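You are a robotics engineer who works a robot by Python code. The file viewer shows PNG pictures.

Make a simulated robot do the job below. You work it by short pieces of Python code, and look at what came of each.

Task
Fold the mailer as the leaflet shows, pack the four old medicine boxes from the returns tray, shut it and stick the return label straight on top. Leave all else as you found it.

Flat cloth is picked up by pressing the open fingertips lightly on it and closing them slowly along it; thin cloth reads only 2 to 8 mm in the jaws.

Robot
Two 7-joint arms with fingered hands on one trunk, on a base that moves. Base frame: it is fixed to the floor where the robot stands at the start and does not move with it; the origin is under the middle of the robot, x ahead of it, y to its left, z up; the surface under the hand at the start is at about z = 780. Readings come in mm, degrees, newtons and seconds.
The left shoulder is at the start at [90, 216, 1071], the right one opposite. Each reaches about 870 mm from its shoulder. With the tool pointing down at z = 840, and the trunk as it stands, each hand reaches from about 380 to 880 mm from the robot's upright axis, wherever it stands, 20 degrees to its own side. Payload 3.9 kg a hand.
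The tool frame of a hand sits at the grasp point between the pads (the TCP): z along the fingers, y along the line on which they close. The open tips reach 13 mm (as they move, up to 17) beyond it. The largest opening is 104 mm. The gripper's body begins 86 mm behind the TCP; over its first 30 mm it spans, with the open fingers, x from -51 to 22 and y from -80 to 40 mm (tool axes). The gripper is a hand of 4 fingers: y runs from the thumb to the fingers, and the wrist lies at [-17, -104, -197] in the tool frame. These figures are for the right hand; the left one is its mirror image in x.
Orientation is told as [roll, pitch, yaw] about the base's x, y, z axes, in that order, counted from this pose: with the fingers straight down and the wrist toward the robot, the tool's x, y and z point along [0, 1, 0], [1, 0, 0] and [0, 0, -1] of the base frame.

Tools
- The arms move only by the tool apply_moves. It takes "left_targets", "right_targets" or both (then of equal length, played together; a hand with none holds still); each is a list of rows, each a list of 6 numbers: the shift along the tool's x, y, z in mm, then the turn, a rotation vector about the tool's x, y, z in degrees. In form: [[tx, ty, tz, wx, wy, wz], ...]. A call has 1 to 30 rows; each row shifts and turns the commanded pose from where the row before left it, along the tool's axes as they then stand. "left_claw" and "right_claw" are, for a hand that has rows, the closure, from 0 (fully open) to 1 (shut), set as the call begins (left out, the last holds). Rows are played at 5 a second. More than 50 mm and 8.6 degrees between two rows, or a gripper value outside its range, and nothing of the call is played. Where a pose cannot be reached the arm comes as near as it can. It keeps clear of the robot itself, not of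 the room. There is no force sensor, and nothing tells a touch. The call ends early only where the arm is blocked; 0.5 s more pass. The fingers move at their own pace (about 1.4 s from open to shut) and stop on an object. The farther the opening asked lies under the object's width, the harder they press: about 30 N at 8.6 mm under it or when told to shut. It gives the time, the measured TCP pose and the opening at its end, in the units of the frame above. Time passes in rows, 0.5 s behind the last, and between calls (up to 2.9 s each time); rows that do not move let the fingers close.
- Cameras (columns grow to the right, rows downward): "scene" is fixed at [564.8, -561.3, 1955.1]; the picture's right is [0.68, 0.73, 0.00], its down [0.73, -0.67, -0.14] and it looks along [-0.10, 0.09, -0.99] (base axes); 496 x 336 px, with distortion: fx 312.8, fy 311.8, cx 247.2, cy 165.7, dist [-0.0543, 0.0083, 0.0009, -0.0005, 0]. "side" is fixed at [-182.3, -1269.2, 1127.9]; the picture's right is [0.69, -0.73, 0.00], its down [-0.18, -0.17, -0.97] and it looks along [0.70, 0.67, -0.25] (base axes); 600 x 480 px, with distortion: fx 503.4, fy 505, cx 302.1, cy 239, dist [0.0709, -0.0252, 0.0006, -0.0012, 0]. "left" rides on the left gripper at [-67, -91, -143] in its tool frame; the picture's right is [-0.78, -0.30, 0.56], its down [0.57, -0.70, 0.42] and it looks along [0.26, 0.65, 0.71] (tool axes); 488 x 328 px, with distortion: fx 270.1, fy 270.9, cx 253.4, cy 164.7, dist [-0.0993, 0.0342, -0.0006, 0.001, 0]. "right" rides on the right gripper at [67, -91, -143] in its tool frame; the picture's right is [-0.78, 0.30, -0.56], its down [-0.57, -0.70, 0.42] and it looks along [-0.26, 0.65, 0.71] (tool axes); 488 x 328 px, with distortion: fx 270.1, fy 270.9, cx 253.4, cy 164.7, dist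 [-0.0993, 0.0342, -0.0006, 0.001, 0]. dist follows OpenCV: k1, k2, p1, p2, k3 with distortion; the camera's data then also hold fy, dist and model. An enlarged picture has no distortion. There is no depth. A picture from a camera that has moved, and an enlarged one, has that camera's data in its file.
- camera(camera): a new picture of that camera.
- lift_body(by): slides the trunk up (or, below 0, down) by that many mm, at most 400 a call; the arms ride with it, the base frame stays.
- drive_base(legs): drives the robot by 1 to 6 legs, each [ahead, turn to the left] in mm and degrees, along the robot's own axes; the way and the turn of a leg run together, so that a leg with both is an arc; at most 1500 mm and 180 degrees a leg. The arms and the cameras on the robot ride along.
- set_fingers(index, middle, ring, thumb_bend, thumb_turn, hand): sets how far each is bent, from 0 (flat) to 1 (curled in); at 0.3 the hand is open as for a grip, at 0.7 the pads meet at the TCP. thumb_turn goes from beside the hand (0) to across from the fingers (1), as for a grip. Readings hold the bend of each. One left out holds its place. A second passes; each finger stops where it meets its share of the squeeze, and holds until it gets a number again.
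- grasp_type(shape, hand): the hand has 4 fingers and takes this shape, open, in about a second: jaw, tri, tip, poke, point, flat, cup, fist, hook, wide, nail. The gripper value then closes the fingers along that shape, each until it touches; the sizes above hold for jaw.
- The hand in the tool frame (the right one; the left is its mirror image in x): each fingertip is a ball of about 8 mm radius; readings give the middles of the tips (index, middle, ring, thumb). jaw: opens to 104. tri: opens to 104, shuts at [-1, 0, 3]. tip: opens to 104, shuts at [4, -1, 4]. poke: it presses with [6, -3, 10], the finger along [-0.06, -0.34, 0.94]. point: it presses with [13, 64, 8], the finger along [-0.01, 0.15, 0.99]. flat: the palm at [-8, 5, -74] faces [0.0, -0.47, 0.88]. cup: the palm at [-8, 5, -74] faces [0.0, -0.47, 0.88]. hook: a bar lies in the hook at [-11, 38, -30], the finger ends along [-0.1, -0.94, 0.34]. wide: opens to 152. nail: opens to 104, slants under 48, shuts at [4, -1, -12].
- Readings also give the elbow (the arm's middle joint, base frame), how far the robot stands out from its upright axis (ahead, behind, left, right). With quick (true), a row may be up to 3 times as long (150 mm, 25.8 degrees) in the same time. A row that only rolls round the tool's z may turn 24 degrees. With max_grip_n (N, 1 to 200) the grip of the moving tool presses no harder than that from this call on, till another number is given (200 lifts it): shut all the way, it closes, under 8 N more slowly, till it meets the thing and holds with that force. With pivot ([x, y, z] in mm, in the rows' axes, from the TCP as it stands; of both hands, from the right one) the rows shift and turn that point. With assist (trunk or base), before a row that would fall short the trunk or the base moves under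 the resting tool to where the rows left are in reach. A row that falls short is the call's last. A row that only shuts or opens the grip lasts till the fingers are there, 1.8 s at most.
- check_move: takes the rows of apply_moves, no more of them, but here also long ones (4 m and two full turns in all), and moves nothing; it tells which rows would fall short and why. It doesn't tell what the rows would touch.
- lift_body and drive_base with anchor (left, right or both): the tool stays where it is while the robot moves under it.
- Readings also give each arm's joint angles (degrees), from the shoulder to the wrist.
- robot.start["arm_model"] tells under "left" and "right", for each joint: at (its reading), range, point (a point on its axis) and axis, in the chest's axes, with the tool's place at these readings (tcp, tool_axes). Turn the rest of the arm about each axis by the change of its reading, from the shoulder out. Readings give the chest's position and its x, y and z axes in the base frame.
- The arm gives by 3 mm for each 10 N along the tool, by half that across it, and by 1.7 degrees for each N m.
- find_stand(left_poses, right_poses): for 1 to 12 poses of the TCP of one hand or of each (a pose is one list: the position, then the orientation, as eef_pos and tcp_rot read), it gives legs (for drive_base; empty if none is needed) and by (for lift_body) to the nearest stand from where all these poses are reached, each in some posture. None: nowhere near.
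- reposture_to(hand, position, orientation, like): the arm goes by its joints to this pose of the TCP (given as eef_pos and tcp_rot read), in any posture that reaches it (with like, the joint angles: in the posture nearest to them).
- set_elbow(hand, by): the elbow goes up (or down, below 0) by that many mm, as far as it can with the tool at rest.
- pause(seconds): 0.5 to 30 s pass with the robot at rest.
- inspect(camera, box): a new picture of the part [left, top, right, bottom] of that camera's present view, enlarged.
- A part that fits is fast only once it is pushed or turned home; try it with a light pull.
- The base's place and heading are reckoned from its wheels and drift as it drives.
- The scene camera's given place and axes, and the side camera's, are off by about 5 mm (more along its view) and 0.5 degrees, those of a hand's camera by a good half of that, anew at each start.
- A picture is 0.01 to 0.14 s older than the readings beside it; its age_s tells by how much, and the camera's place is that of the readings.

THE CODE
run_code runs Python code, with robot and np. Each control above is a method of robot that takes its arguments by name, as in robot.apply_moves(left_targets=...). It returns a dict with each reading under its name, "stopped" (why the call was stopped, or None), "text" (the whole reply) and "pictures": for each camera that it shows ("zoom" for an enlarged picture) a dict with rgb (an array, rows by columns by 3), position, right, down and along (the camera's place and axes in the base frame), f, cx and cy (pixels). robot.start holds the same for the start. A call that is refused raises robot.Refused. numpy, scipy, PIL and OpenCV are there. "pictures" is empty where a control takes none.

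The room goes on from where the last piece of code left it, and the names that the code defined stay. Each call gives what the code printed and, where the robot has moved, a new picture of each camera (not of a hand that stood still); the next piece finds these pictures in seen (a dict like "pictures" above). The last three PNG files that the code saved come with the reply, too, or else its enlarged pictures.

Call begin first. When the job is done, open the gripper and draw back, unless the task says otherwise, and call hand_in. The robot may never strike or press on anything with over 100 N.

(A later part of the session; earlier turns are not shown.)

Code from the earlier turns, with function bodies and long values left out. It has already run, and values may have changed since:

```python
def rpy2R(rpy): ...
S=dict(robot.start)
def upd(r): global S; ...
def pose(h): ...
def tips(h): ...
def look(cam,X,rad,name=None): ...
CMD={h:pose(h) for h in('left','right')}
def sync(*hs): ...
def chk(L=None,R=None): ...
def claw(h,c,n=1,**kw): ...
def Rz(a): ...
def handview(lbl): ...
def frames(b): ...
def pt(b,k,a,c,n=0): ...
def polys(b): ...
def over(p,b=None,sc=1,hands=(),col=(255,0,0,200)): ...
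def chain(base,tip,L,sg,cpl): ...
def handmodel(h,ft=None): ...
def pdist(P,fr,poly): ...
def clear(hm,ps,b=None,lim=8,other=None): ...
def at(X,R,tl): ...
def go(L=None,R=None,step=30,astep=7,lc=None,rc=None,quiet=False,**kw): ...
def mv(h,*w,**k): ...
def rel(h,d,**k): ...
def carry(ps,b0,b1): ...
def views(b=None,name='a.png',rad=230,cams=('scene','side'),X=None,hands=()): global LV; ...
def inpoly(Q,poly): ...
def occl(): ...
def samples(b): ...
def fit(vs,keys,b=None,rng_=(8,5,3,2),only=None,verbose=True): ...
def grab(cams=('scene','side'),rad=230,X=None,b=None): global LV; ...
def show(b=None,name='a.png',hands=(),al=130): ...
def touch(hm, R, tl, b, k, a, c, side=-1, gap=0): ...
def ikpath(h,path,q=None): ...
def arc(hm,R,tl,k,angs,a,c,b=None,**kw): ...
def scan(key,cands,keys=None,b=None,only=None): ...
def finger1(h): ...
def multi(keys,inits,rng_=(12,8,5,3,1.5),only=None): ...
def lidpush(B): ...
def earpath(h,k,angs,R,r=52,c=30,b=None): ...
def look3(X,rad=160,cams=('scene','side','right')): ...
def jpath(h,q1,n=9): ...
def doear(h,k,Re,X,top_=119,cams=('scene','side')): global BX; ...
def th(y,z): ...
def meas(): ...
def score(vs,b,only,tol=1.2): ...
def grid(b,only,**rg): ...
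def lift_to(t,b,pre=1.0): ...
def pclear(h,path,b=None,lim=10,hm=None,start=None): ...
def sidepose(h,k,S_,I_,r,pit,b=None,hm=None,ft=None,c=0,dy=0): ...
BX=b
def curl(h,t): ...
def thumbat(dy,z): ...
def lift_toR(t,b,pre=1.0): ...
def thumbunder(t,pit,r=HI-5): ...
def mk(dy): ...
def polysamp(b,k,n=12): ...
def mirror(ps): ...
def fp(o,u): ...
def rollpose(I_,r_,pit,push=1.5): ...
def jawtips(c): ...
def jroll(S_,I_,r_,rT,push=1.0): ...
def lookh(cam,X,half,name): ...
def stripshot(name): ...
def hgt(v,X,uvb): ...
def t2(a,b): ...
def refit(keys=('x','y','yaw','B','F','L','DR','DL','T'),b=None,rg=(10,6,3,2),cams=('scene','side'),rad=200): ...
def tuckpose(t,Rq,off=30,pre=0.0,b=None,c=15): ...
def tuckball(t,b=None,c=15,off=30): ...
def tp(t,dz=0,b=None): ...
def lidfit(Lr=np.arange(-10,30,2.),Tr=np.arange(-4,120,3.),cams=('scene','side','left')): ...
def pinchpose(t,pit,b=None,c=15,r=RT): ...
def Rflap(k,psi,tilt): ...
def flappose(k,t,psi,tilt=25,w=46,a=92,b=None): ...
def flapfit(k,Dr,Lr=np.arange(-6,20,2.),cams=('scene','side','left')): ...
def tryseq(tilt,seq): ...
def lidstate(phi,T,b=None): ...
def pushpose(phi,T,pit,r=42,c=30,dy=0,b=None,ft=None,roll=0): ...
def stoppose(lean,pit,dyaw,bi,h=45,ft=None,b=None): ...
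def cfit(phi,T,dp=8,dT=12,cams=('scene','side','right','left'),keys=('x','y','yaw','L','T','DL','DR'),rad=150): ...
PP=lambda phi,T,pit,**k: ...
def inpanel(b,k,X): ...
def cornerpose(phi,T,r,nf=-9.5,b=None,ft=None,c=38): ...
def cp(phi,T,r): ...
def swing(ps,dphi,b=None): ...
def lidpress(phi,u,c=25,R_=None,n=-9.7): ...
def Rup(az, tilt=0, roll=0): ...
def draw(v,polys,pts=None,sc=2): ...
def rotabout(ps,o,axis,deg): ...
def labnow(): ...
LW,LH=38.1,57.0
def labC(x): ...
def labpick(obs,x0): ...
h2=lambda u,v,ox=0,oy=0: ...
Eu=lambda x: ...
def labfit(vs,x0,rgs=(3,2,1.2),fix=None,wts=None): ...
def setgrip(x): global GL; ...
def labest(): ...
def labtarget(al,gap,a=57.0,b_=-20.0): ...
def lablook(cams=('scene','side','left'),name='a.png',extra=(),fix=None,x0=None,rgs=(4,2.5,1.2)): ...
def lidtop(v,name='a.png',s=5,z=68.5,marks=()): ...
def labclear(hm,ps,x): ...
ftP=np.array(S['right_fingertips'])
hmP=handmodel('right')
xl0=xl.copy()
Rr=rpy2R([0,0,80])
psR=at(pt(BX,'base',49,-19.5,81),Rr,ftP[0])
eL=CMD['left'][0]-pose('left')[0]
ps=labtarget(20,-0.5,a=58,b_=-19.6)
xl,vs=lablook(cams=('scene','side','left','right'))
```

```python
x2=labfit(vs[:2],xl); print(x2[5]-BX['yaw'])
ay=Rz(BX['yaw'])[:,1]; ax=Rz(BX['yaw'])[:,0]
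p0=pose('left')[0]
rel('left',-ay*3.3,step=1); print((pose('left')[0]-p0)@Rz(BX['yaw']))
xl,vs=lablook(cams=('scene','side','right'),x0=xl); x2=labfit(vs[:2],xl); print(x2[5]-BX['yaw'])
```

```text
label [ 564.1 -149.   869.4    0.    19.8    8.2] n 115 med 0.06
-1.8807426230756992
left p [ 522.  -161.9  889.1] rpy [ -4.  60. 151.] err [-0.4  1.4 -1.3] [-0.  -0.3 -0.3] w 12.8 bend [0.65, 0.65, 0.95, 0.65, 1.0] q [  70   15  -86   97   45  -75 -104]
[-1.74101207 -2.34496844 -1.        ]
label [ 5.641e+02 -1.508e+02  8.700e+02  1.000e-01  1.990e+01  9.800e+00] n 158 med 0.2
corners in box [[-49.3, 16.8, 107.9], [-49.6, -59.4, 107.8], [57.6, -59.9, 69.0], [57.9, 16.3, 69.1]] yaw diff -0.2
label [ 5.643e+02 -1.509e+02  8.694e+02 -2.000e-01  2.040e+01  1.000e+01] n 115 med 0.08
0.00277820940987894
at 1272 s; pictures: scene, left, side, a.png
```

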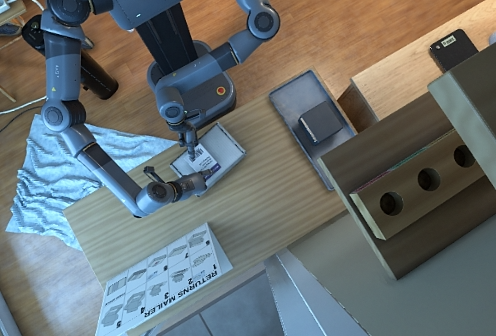

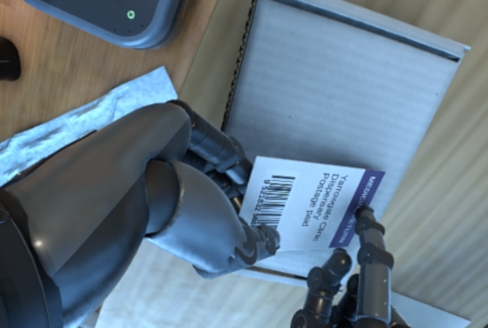

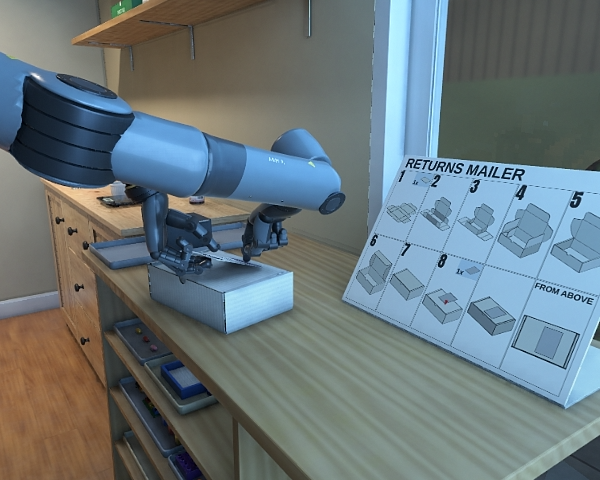

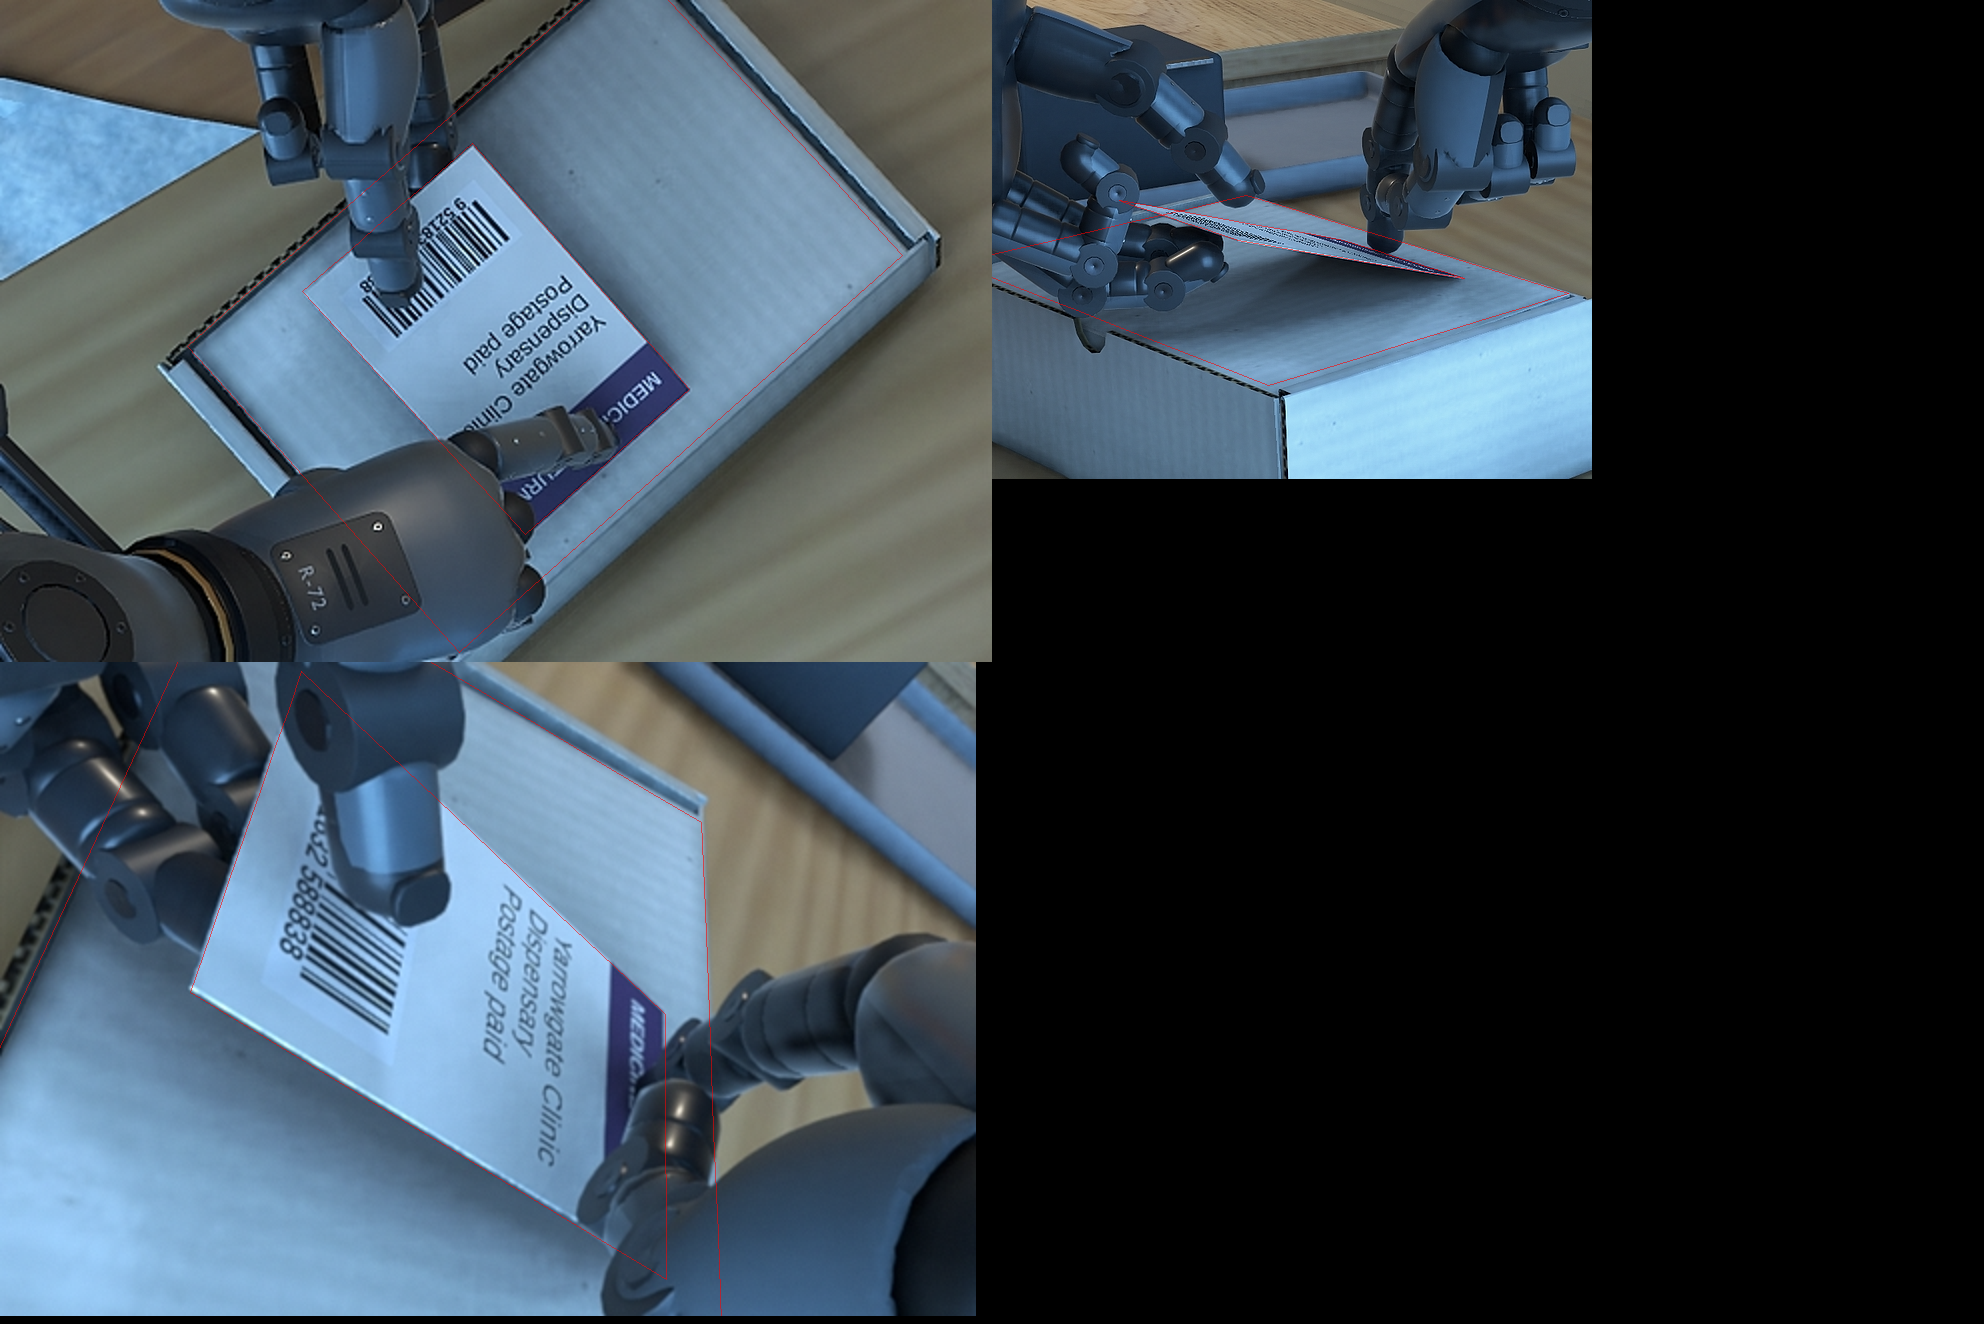

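```python
rel('right',[0,0,-2.2],step=1)
print(inpanel(BX,'base',tips('right')[0]))
cL=CMD['left']
Wd=lambda a,z:(cL[0]-ax*a+np.array([0,0,z]),cL[1])
for a,z in((10,-2),(20,-5),(30,-9),(45,-10)): print(a,z,clear(handmodel('left'),Wd(a,z),BX,30))
go(L=[Wd(12,-2)],R=[(CMD['right'][0]+np.array([0,0,-0.5]),CMD['right'][1])],step=1.5)
print(inpanel(BX,'base',tips('right')[0]))
x0=xl.copy(); x0[4]=17.5; x0[2]-=2.3
xl,vs=lablook(cams=('scene','side','right'),x0=x0); x2=labfit(vs[:2],xl); print(x2[5]-BX['yaw'])
```

```text
right p [ 611.3 -204.9  859.3] rpy [ 0. -0. 80.] err [1.7 0.2 0.4] [0.2 0.1 0. ] w 0.2 bend [0.29, 1.0, 1.0, 1.0, 0.88] q [ 46  51 -50  58 -71  66  99]
[[ 50.7 -19.6  77.6]]
10 -2 {'F': ('mid2', 8.0), 'L': ('mid2', 5.9), 'T': ('mid2', 7.4)}
20 -5 {'F': ('mid2', 6.6), 'L': ('mid2', 5.7), 'T': ('mid2', 6.2)}
30 -9 {'F': ('idx2', 7.7), 'L': ('idx2', 6.4), 'T': ('idx2', 7.0)}
45 -10 {'F': ('idxT', 11.6), 'L': ('idxT', 10.6), 'T': ('idxT', 11.2)}
left p [ 511.2 -165.5  888.2] rpy [ -4.  60. 151.] err [ 0.7 -0.1 -0.2] [-0.  -0.3 -0.4] w 12.8 bend [0.65, 0.65, 0.95, 0.65, 1.0] q [  69   15  -86   98   44  -76 -103]
right p [ 609.7 -204.8  858.6] rpy [ 0. -0. 80.] err [-0.   0.3  0.2] [0.4 0.  0. ] w 95.9 bend [0.29, 1.0, 1.0, 1.0, 0.88] q [ 46  51 -50  58 -71  66  99]
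[[ 49.1 -19.2  77.2]]
label [ 5.631e+02 -1.512e+02  8.671e+02  2.000e-01  1.670e+01  1.010e+01] n 146 med 0.16
corners in box [[-51.5, 16.4, 102.1], [-51.5, -59.8, 101.9], [57.7, -59.8, 69.1], [57.7, 16.4, 69.3]] yaw diff 0.0
label [ 563.  -151.4  866.9   -0.    16.8   10.1] n 118 med 0.11
0.012299912306918515
at 1275 s; pictures: scene, right, left, side, a.png
```

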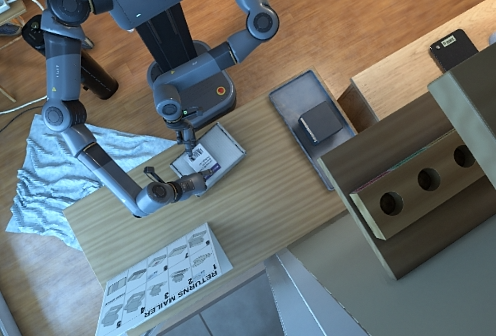

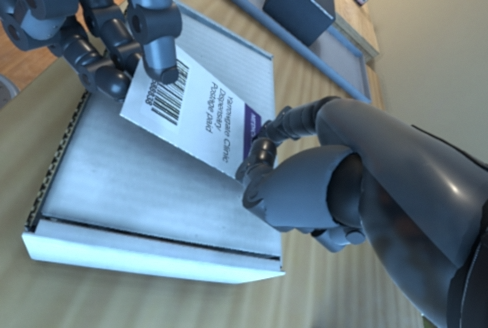

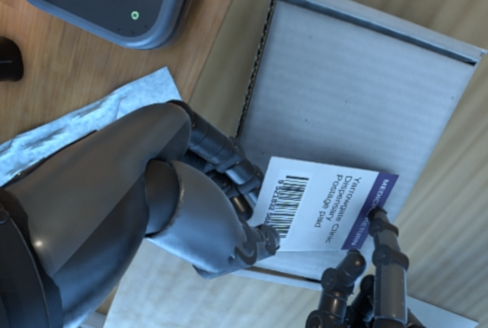

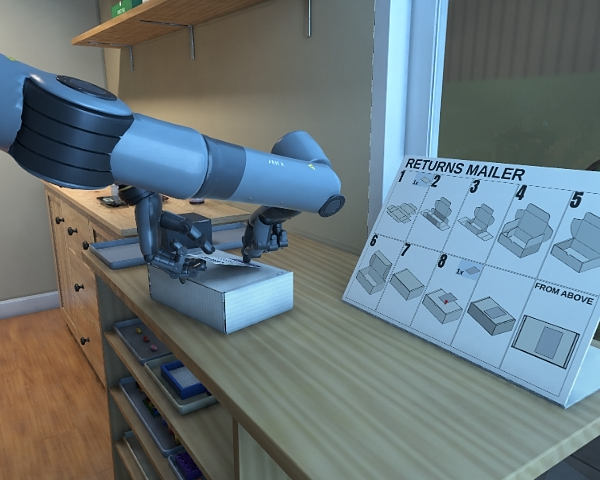

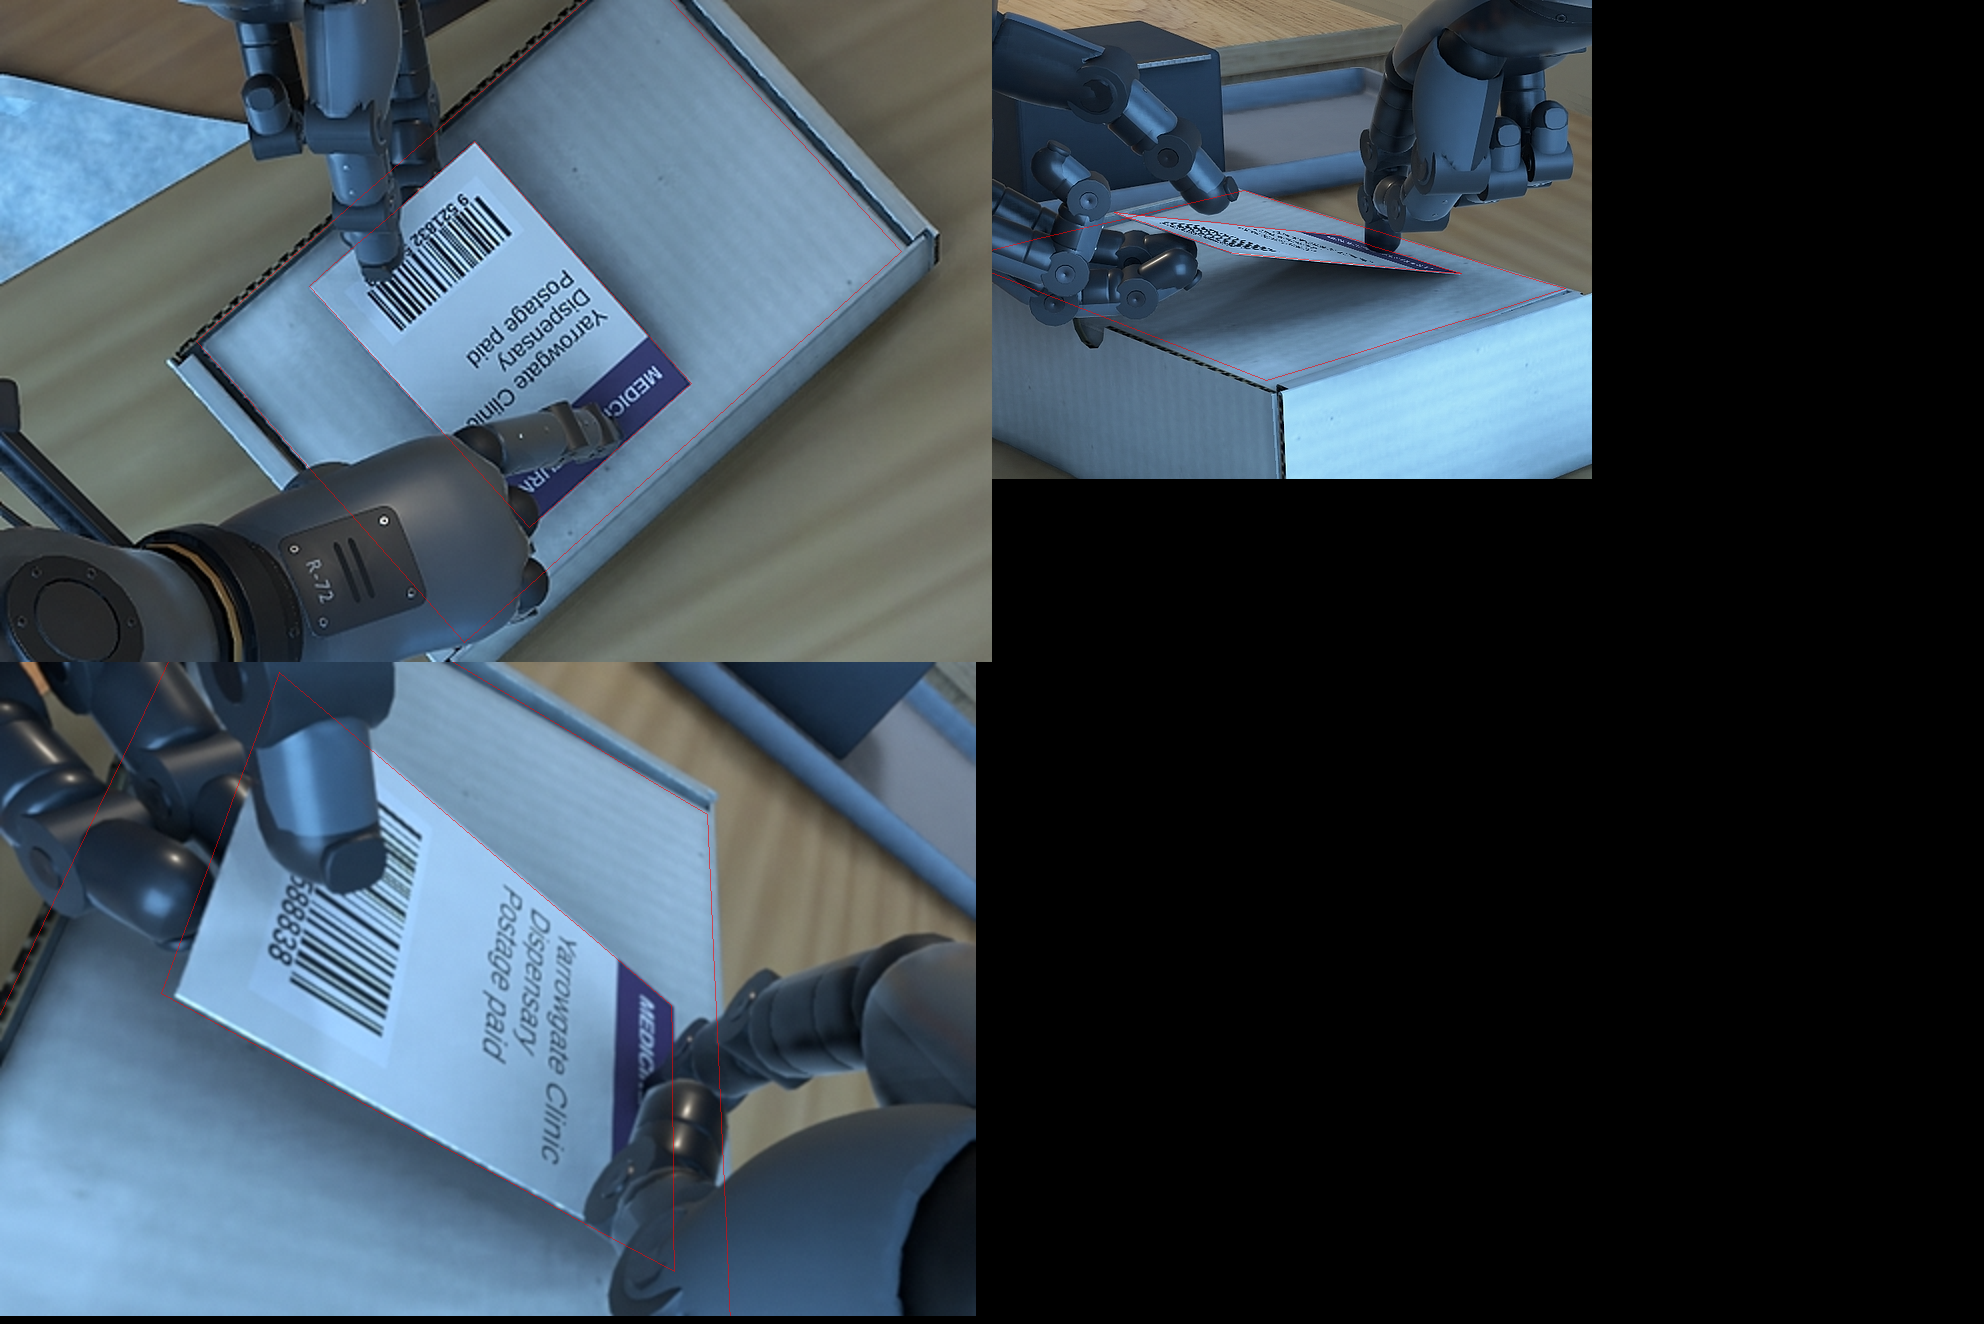

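```python
cR=CMD['right']
go(L=[Wd(20,-5),Wd(30,-9),Wd(46,-10)],R=[(cR[0]+np.array([0,0,-dz]),cR[1]) for dz in(0.5,1.0,1.5)],step=1.5)
print(inpanel(BX,'base',tips('right')[0]))
x0=np.r_[pt(BX,'base',0.7,-21.7,69),0,0,BX['yaw']]
xl,vs=lablook(cams=('scene','side','right'),x0=x0); x2=labfit(vs[:2],xl); print(x2[5]-BX['yaw'])
```

```text
left p [ 476.1 -170.2  878.5] rpy [ -4.  60. 151.] err [-0.9  1.1 -1.9] [-0.  -0.2 -0.4] w 12.8 bend [0.65, 0.65, 0.95, 0.65, 1.0] q [ 68  14 -88 101  41 -78 -98]
right p [ 609.4 -204.8  857.3] rpy [ 0. -0. 80.] err [-0.3  0.3  0.4] [0.2 0.1 0. ] w 0.0 bend [0.29, 1.0, 1.0, 1.0, 0.88] q [ 46  50 -50  58 -71  66  99]
[[ 48.8 -19.2  75.6]]
label [ 5.611e+02 -1.519e+02  8.492e+02 -2.000e-01 -2.000e+00  9.900e+00] n 181 med 0.2
corners in box [[-55.8, 16.1, 65.5], [-56.0, -60.1, 65.9], [57.9, -60.3, 69.8], [58.1, 15.9, 69.4]] yaw diff -0.1
label [ 5.608e+02 -1.519e+02  8.492e+02 -1.000e-01 -1.900e+00  9.900e+00] n 125 med 0.16
-0.10415919159708942
at 1281 s; pictures: scene, right, left, side, a.png
```

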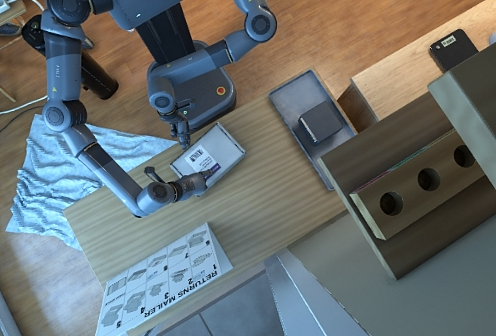

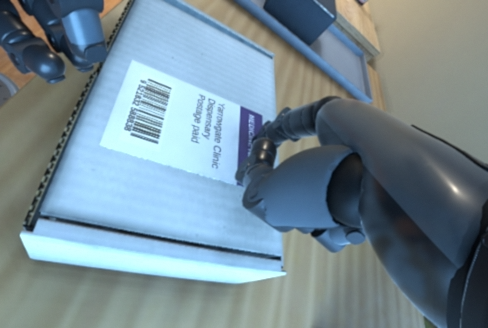

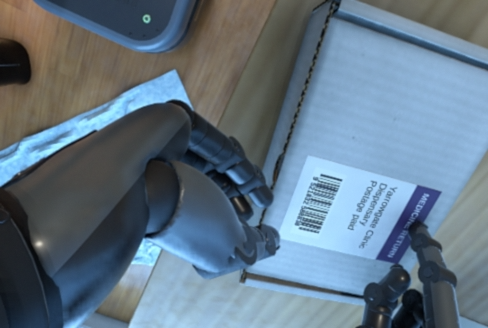

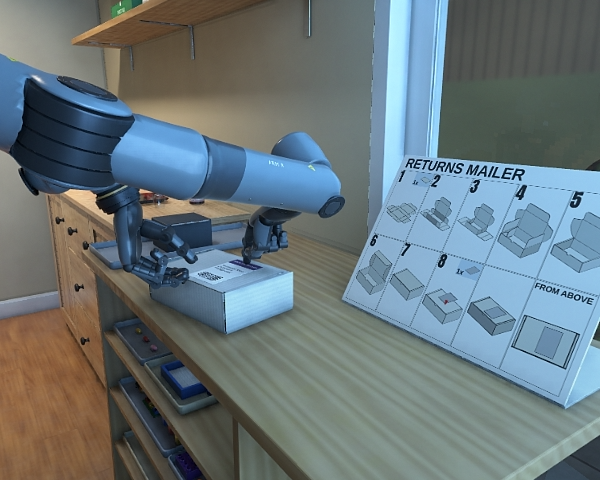

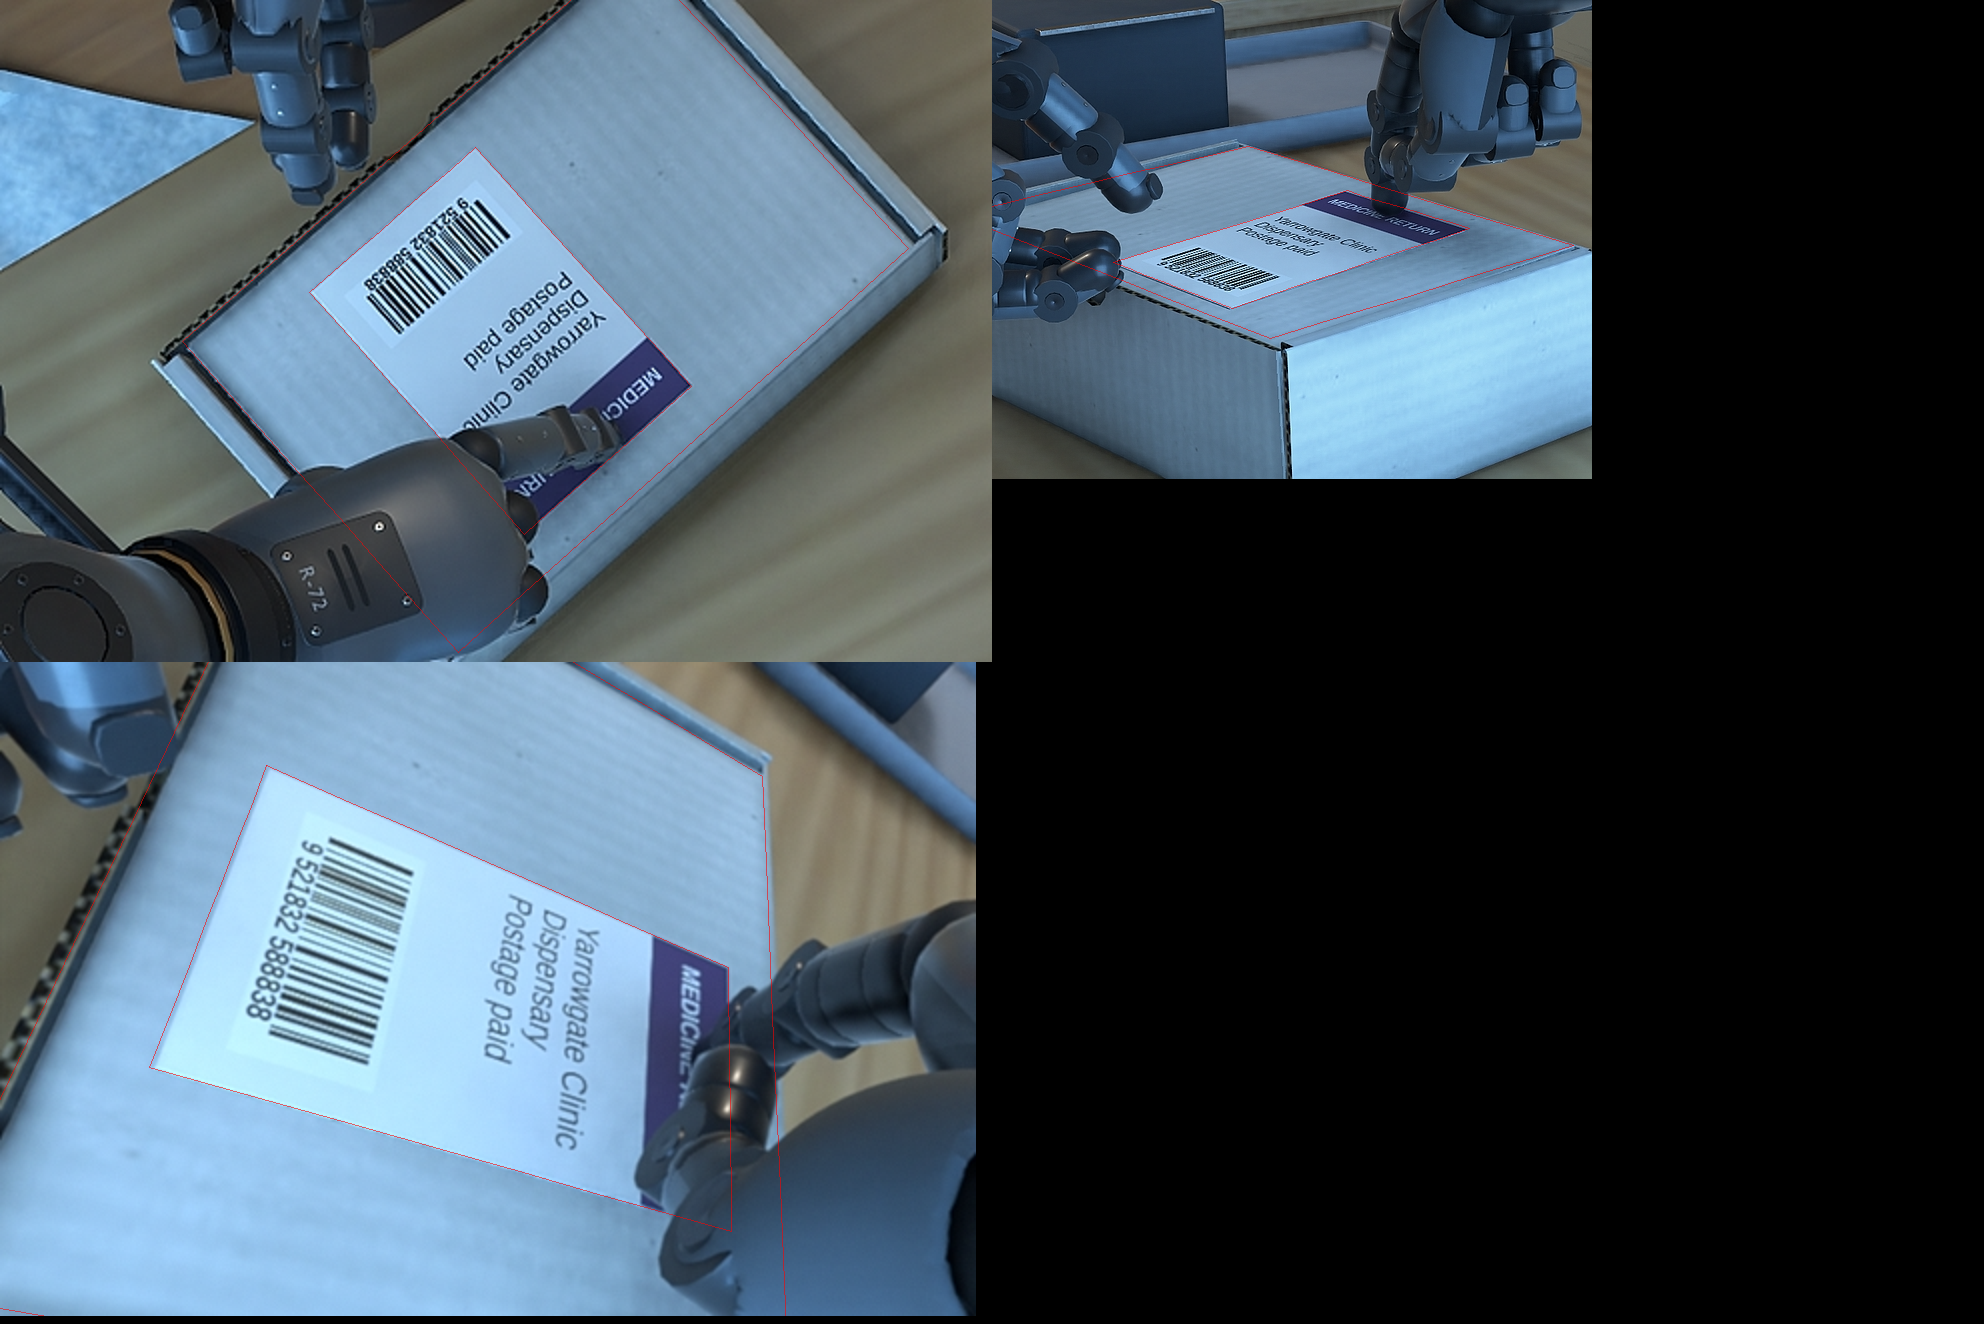

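```python
mv('left',(CMD['left'][0]+np.array([-20,20,50]),CMD['left'][1]),(np.array([520,80,1010.]),Rup(-10,15)),step=25)
def presspt(a,b_,depth=6.5,hold=1.0):
    zc=67.7+0.034*a+8
    P=lambda z: at(pt(BX,'base',a,b_,z),Rr,ftP[0])
    mv('right',P(zc+10),step=15,quiet=True); mv('right',P(zc+2),P(zc-depth),step=3,quiet=True)
    upd(robot.pause(seconds=hold)); t=inpanel(BX,'base',tips('right')[0])[0]; er=pose('right')[0]-CMD['right'][0]
    mv('right',P(zc+10),step=6,quiet=True); print((a,b_),t,'err',er.round(1),S['right_bend'][0])
rel('right',[0,0,-4.5],step=1.5); upd(robot.pause(seconds=1)); print(inpanel(BX,'base',tips('right')[0]))
rel('right',[0,0,16],step=5)
presspt(1,-22)
xl,vs=lablook(cams=('scene','side','right'),x0=xl)
```

```text
left p [ 520.8   79.5 1009.2] rpy [  0.  75. 170.] err [ 0.8 -0.5 -0.8] [-0.   0.  -0.2] w 12.8 bend [0.65, 0.65, 0.95, 0.65, 1.0] q [ 61  64 -77 140  32 -77 -94]
right p [ 608.7 -204.6  855.1] rpy [ 0. -1. 80.] err [-1.   0.5  2.7] [ 0.7 -0.   0. ] w 0.0 bend [0.29, 1.0, 1.0, 1.0, 0.88] q [ 46  50 -50  58 -71  66  99]
[[ 47.7 -18.1  74.9]]
right p [ 609.3 -206.   868.9] rpy [-0.  0. 80.] err [-0.4 -0.9  0.5] [-0.3 -0.  -0.1] w 96.1 bend [0.3, 1.0, 1.0, 1.0, 0.88] q [ 46  52 -50  60 -72  67 101]
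(1, -22) [  0.9 -21.4  72.7] err [ 0.5 -0.2  3. ] 0.3
label [ 5.609e+02 -1.517e+02  8.492e+02 -1.000e-01 -1.800e+00  9.900e+00] n 177 med 0.2
corners in box [[-56.0, 16.4, 65.8], [-56.2, -59.8, 65.9], [57.8, -60.0, 69.5], [57.9, 16.2, 69.4]] yaw diff -0.1
at 1292 s; pictures: scene, right, left, side, a.png
```

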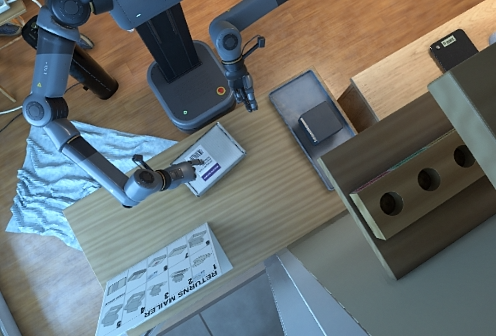

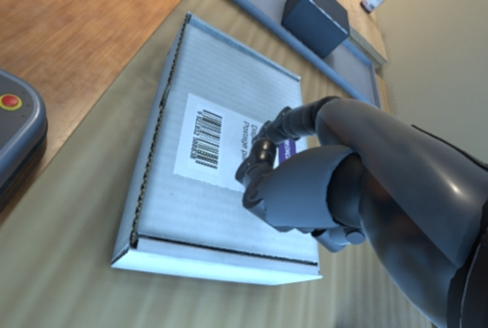

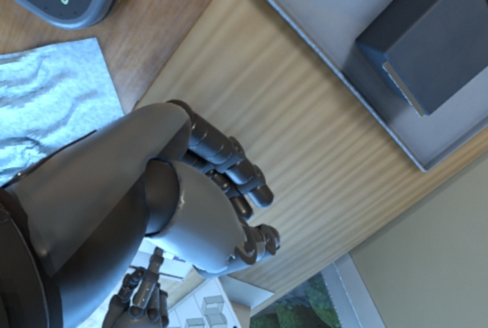

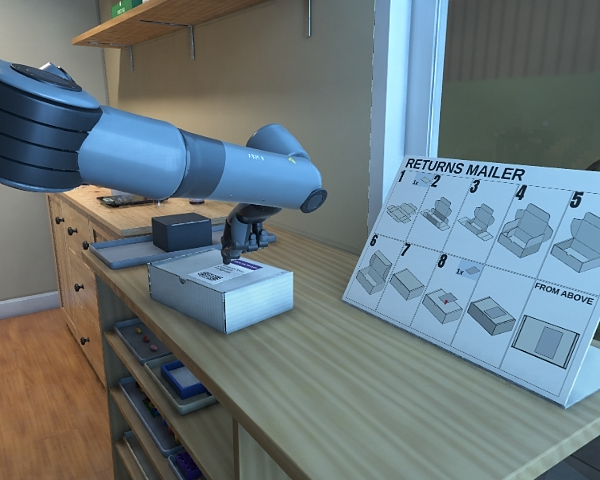

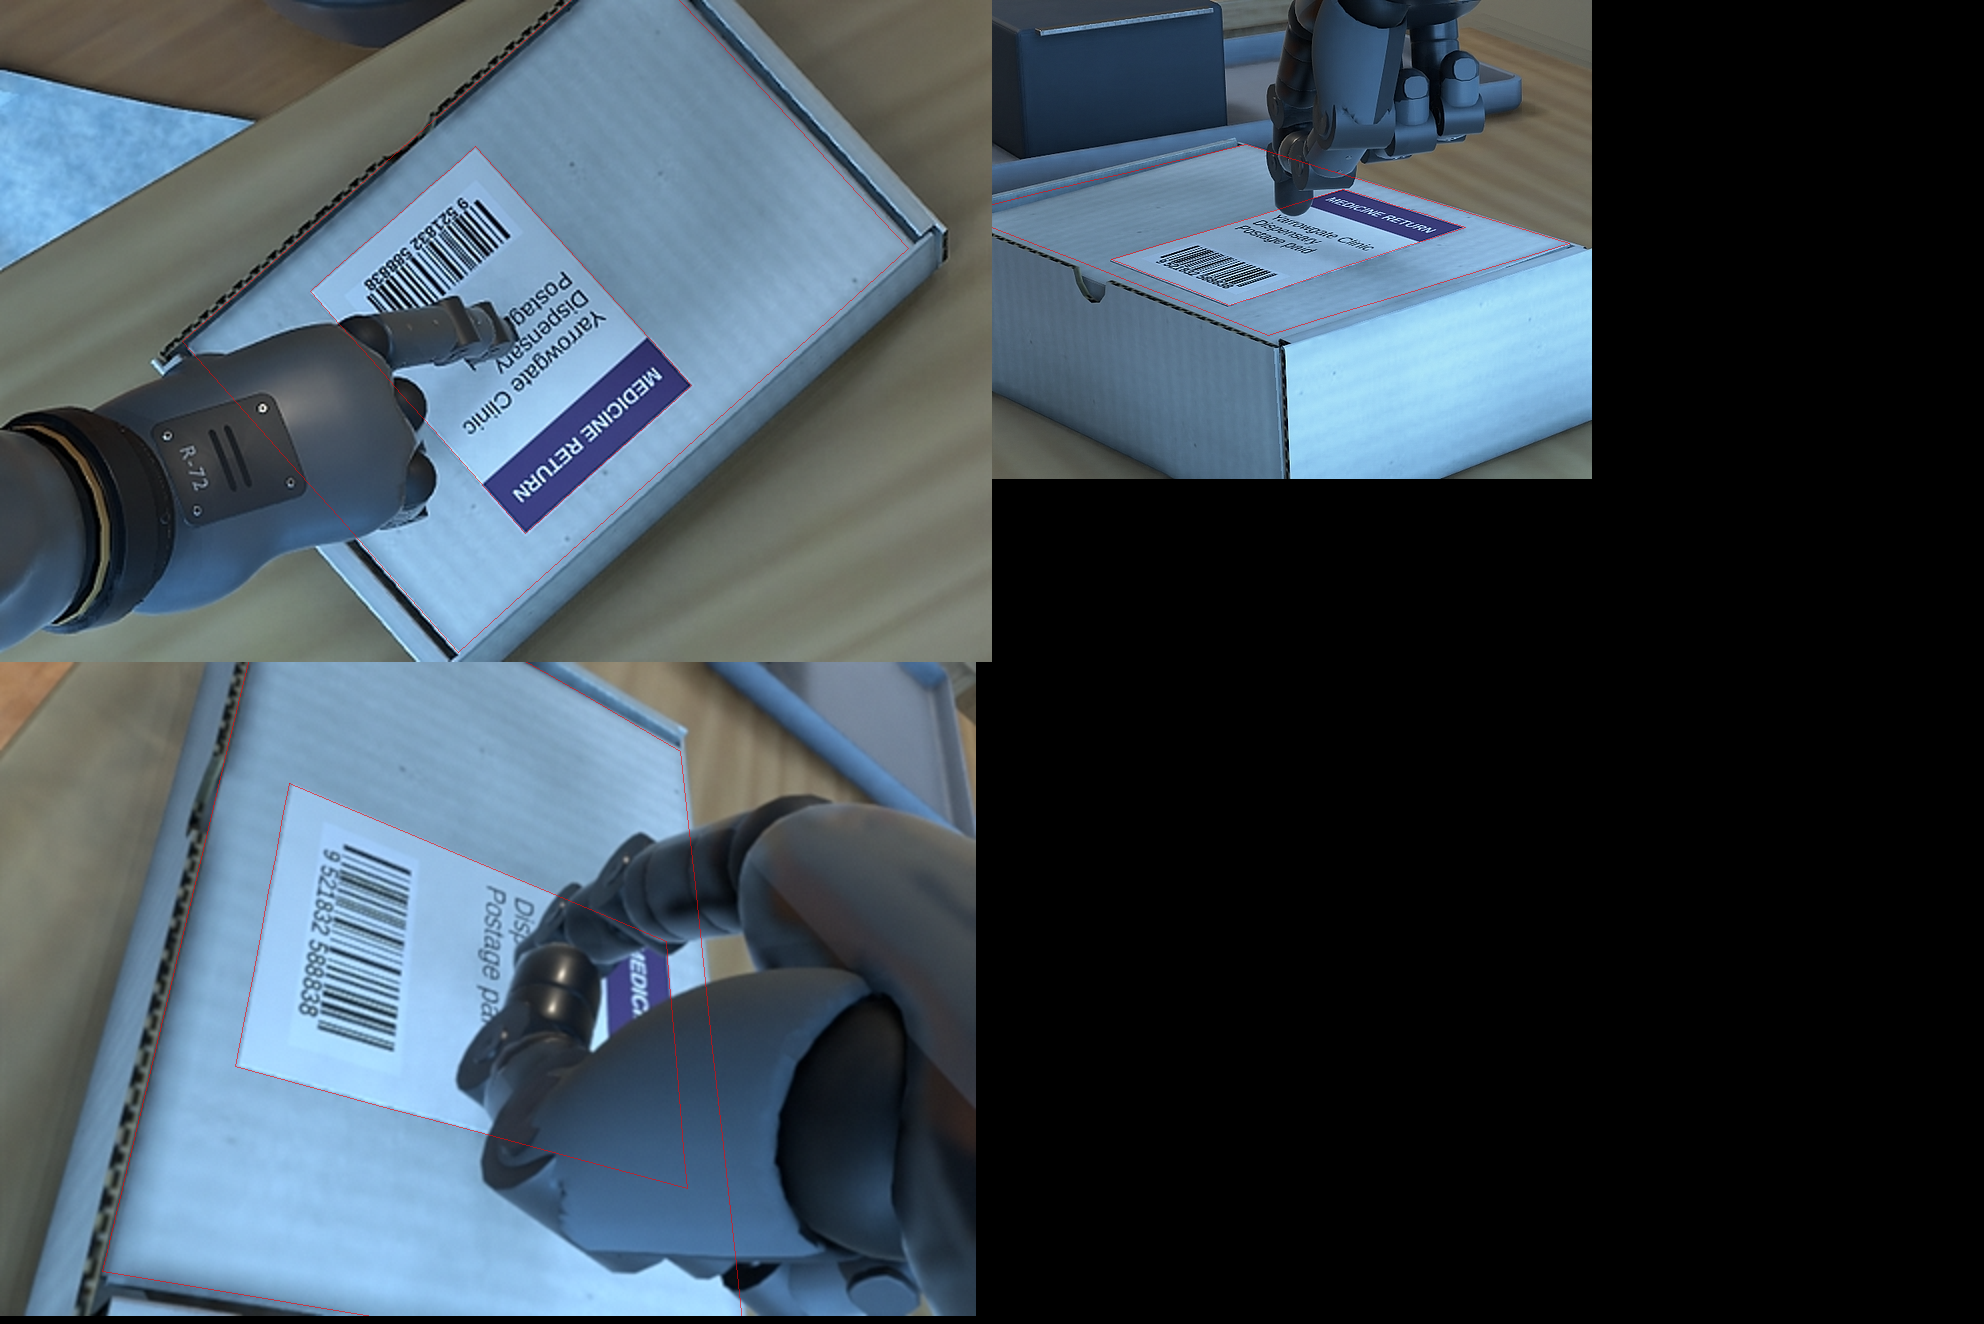

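```python
for a,b_ in [(-22,-22),(-46,-22),(-46,6),(-16,6),(16,6),(47,6),(24,-22),(47,-50),(16,-50),(-16,-50),(-46,-50),(1,-22)]:
    presspt(a,b_,depth=8,hold=0.8)
xl,vs=lablook(cams=('scene','side','right'),x0=xl)
```

```text
(-22, -22) [-24.3 -22.5  71.9] err [-1.5 -0.3  4.1] 0.3
(-46, -22) [-45.2 -21.5  72. ] err [0.1 0.4 4.7] 0.29
(-46, 6) [-44.6   5.6  71.5] err [ 1.  -0.2  3.4] 0.3
(-16, 6) [-16.3   6.2  73.3] err [-0.3  0.1  4. ] 0.3
(16, 6) [15.9  6.2 74.3] err [-0.7 -0.6  4.4] 0.29
(47, 6) [48.1  7.9 74.3] err [0.  0.9 3.6] 0.3
(24, -22) [ 23.7 -19.9  73. ] err [-1.   1.5  4. ] 0.29
(47, -50) [ 46.8 -49.   73.8] err [-0.8  0.6  2. ] 0.3
(16, -50) [ 15.8 -49.3  73.9] err [-0.4 -0.2  4.4] 0.3
(-16, -50) [-16.1 -49.5  71.5] err [-0.   0.3  2.7] 0.3
(-46, -50) [-47.  -48.7  72.1] err [-1.   0.4  3.7] 0.3
(1, -22) [ -0.2 -21.2  73.2] err [-1.1  0.3  4.1] 0.3
label [ 5.606e+02 -1.514e+02  8.492e+02 -1.000e-01 -1.800e+00  9.800e+00] n 176 med 0.13
corners in box [[-56.1, 16.8, 65.8], [-56.4, -59.4, 65.9], [57.5, -59.8, 69.6], [57.8, 16.4, 69.4]] yaw diff -0.2
at 1346 s; pictures: scene, side, a.png
```

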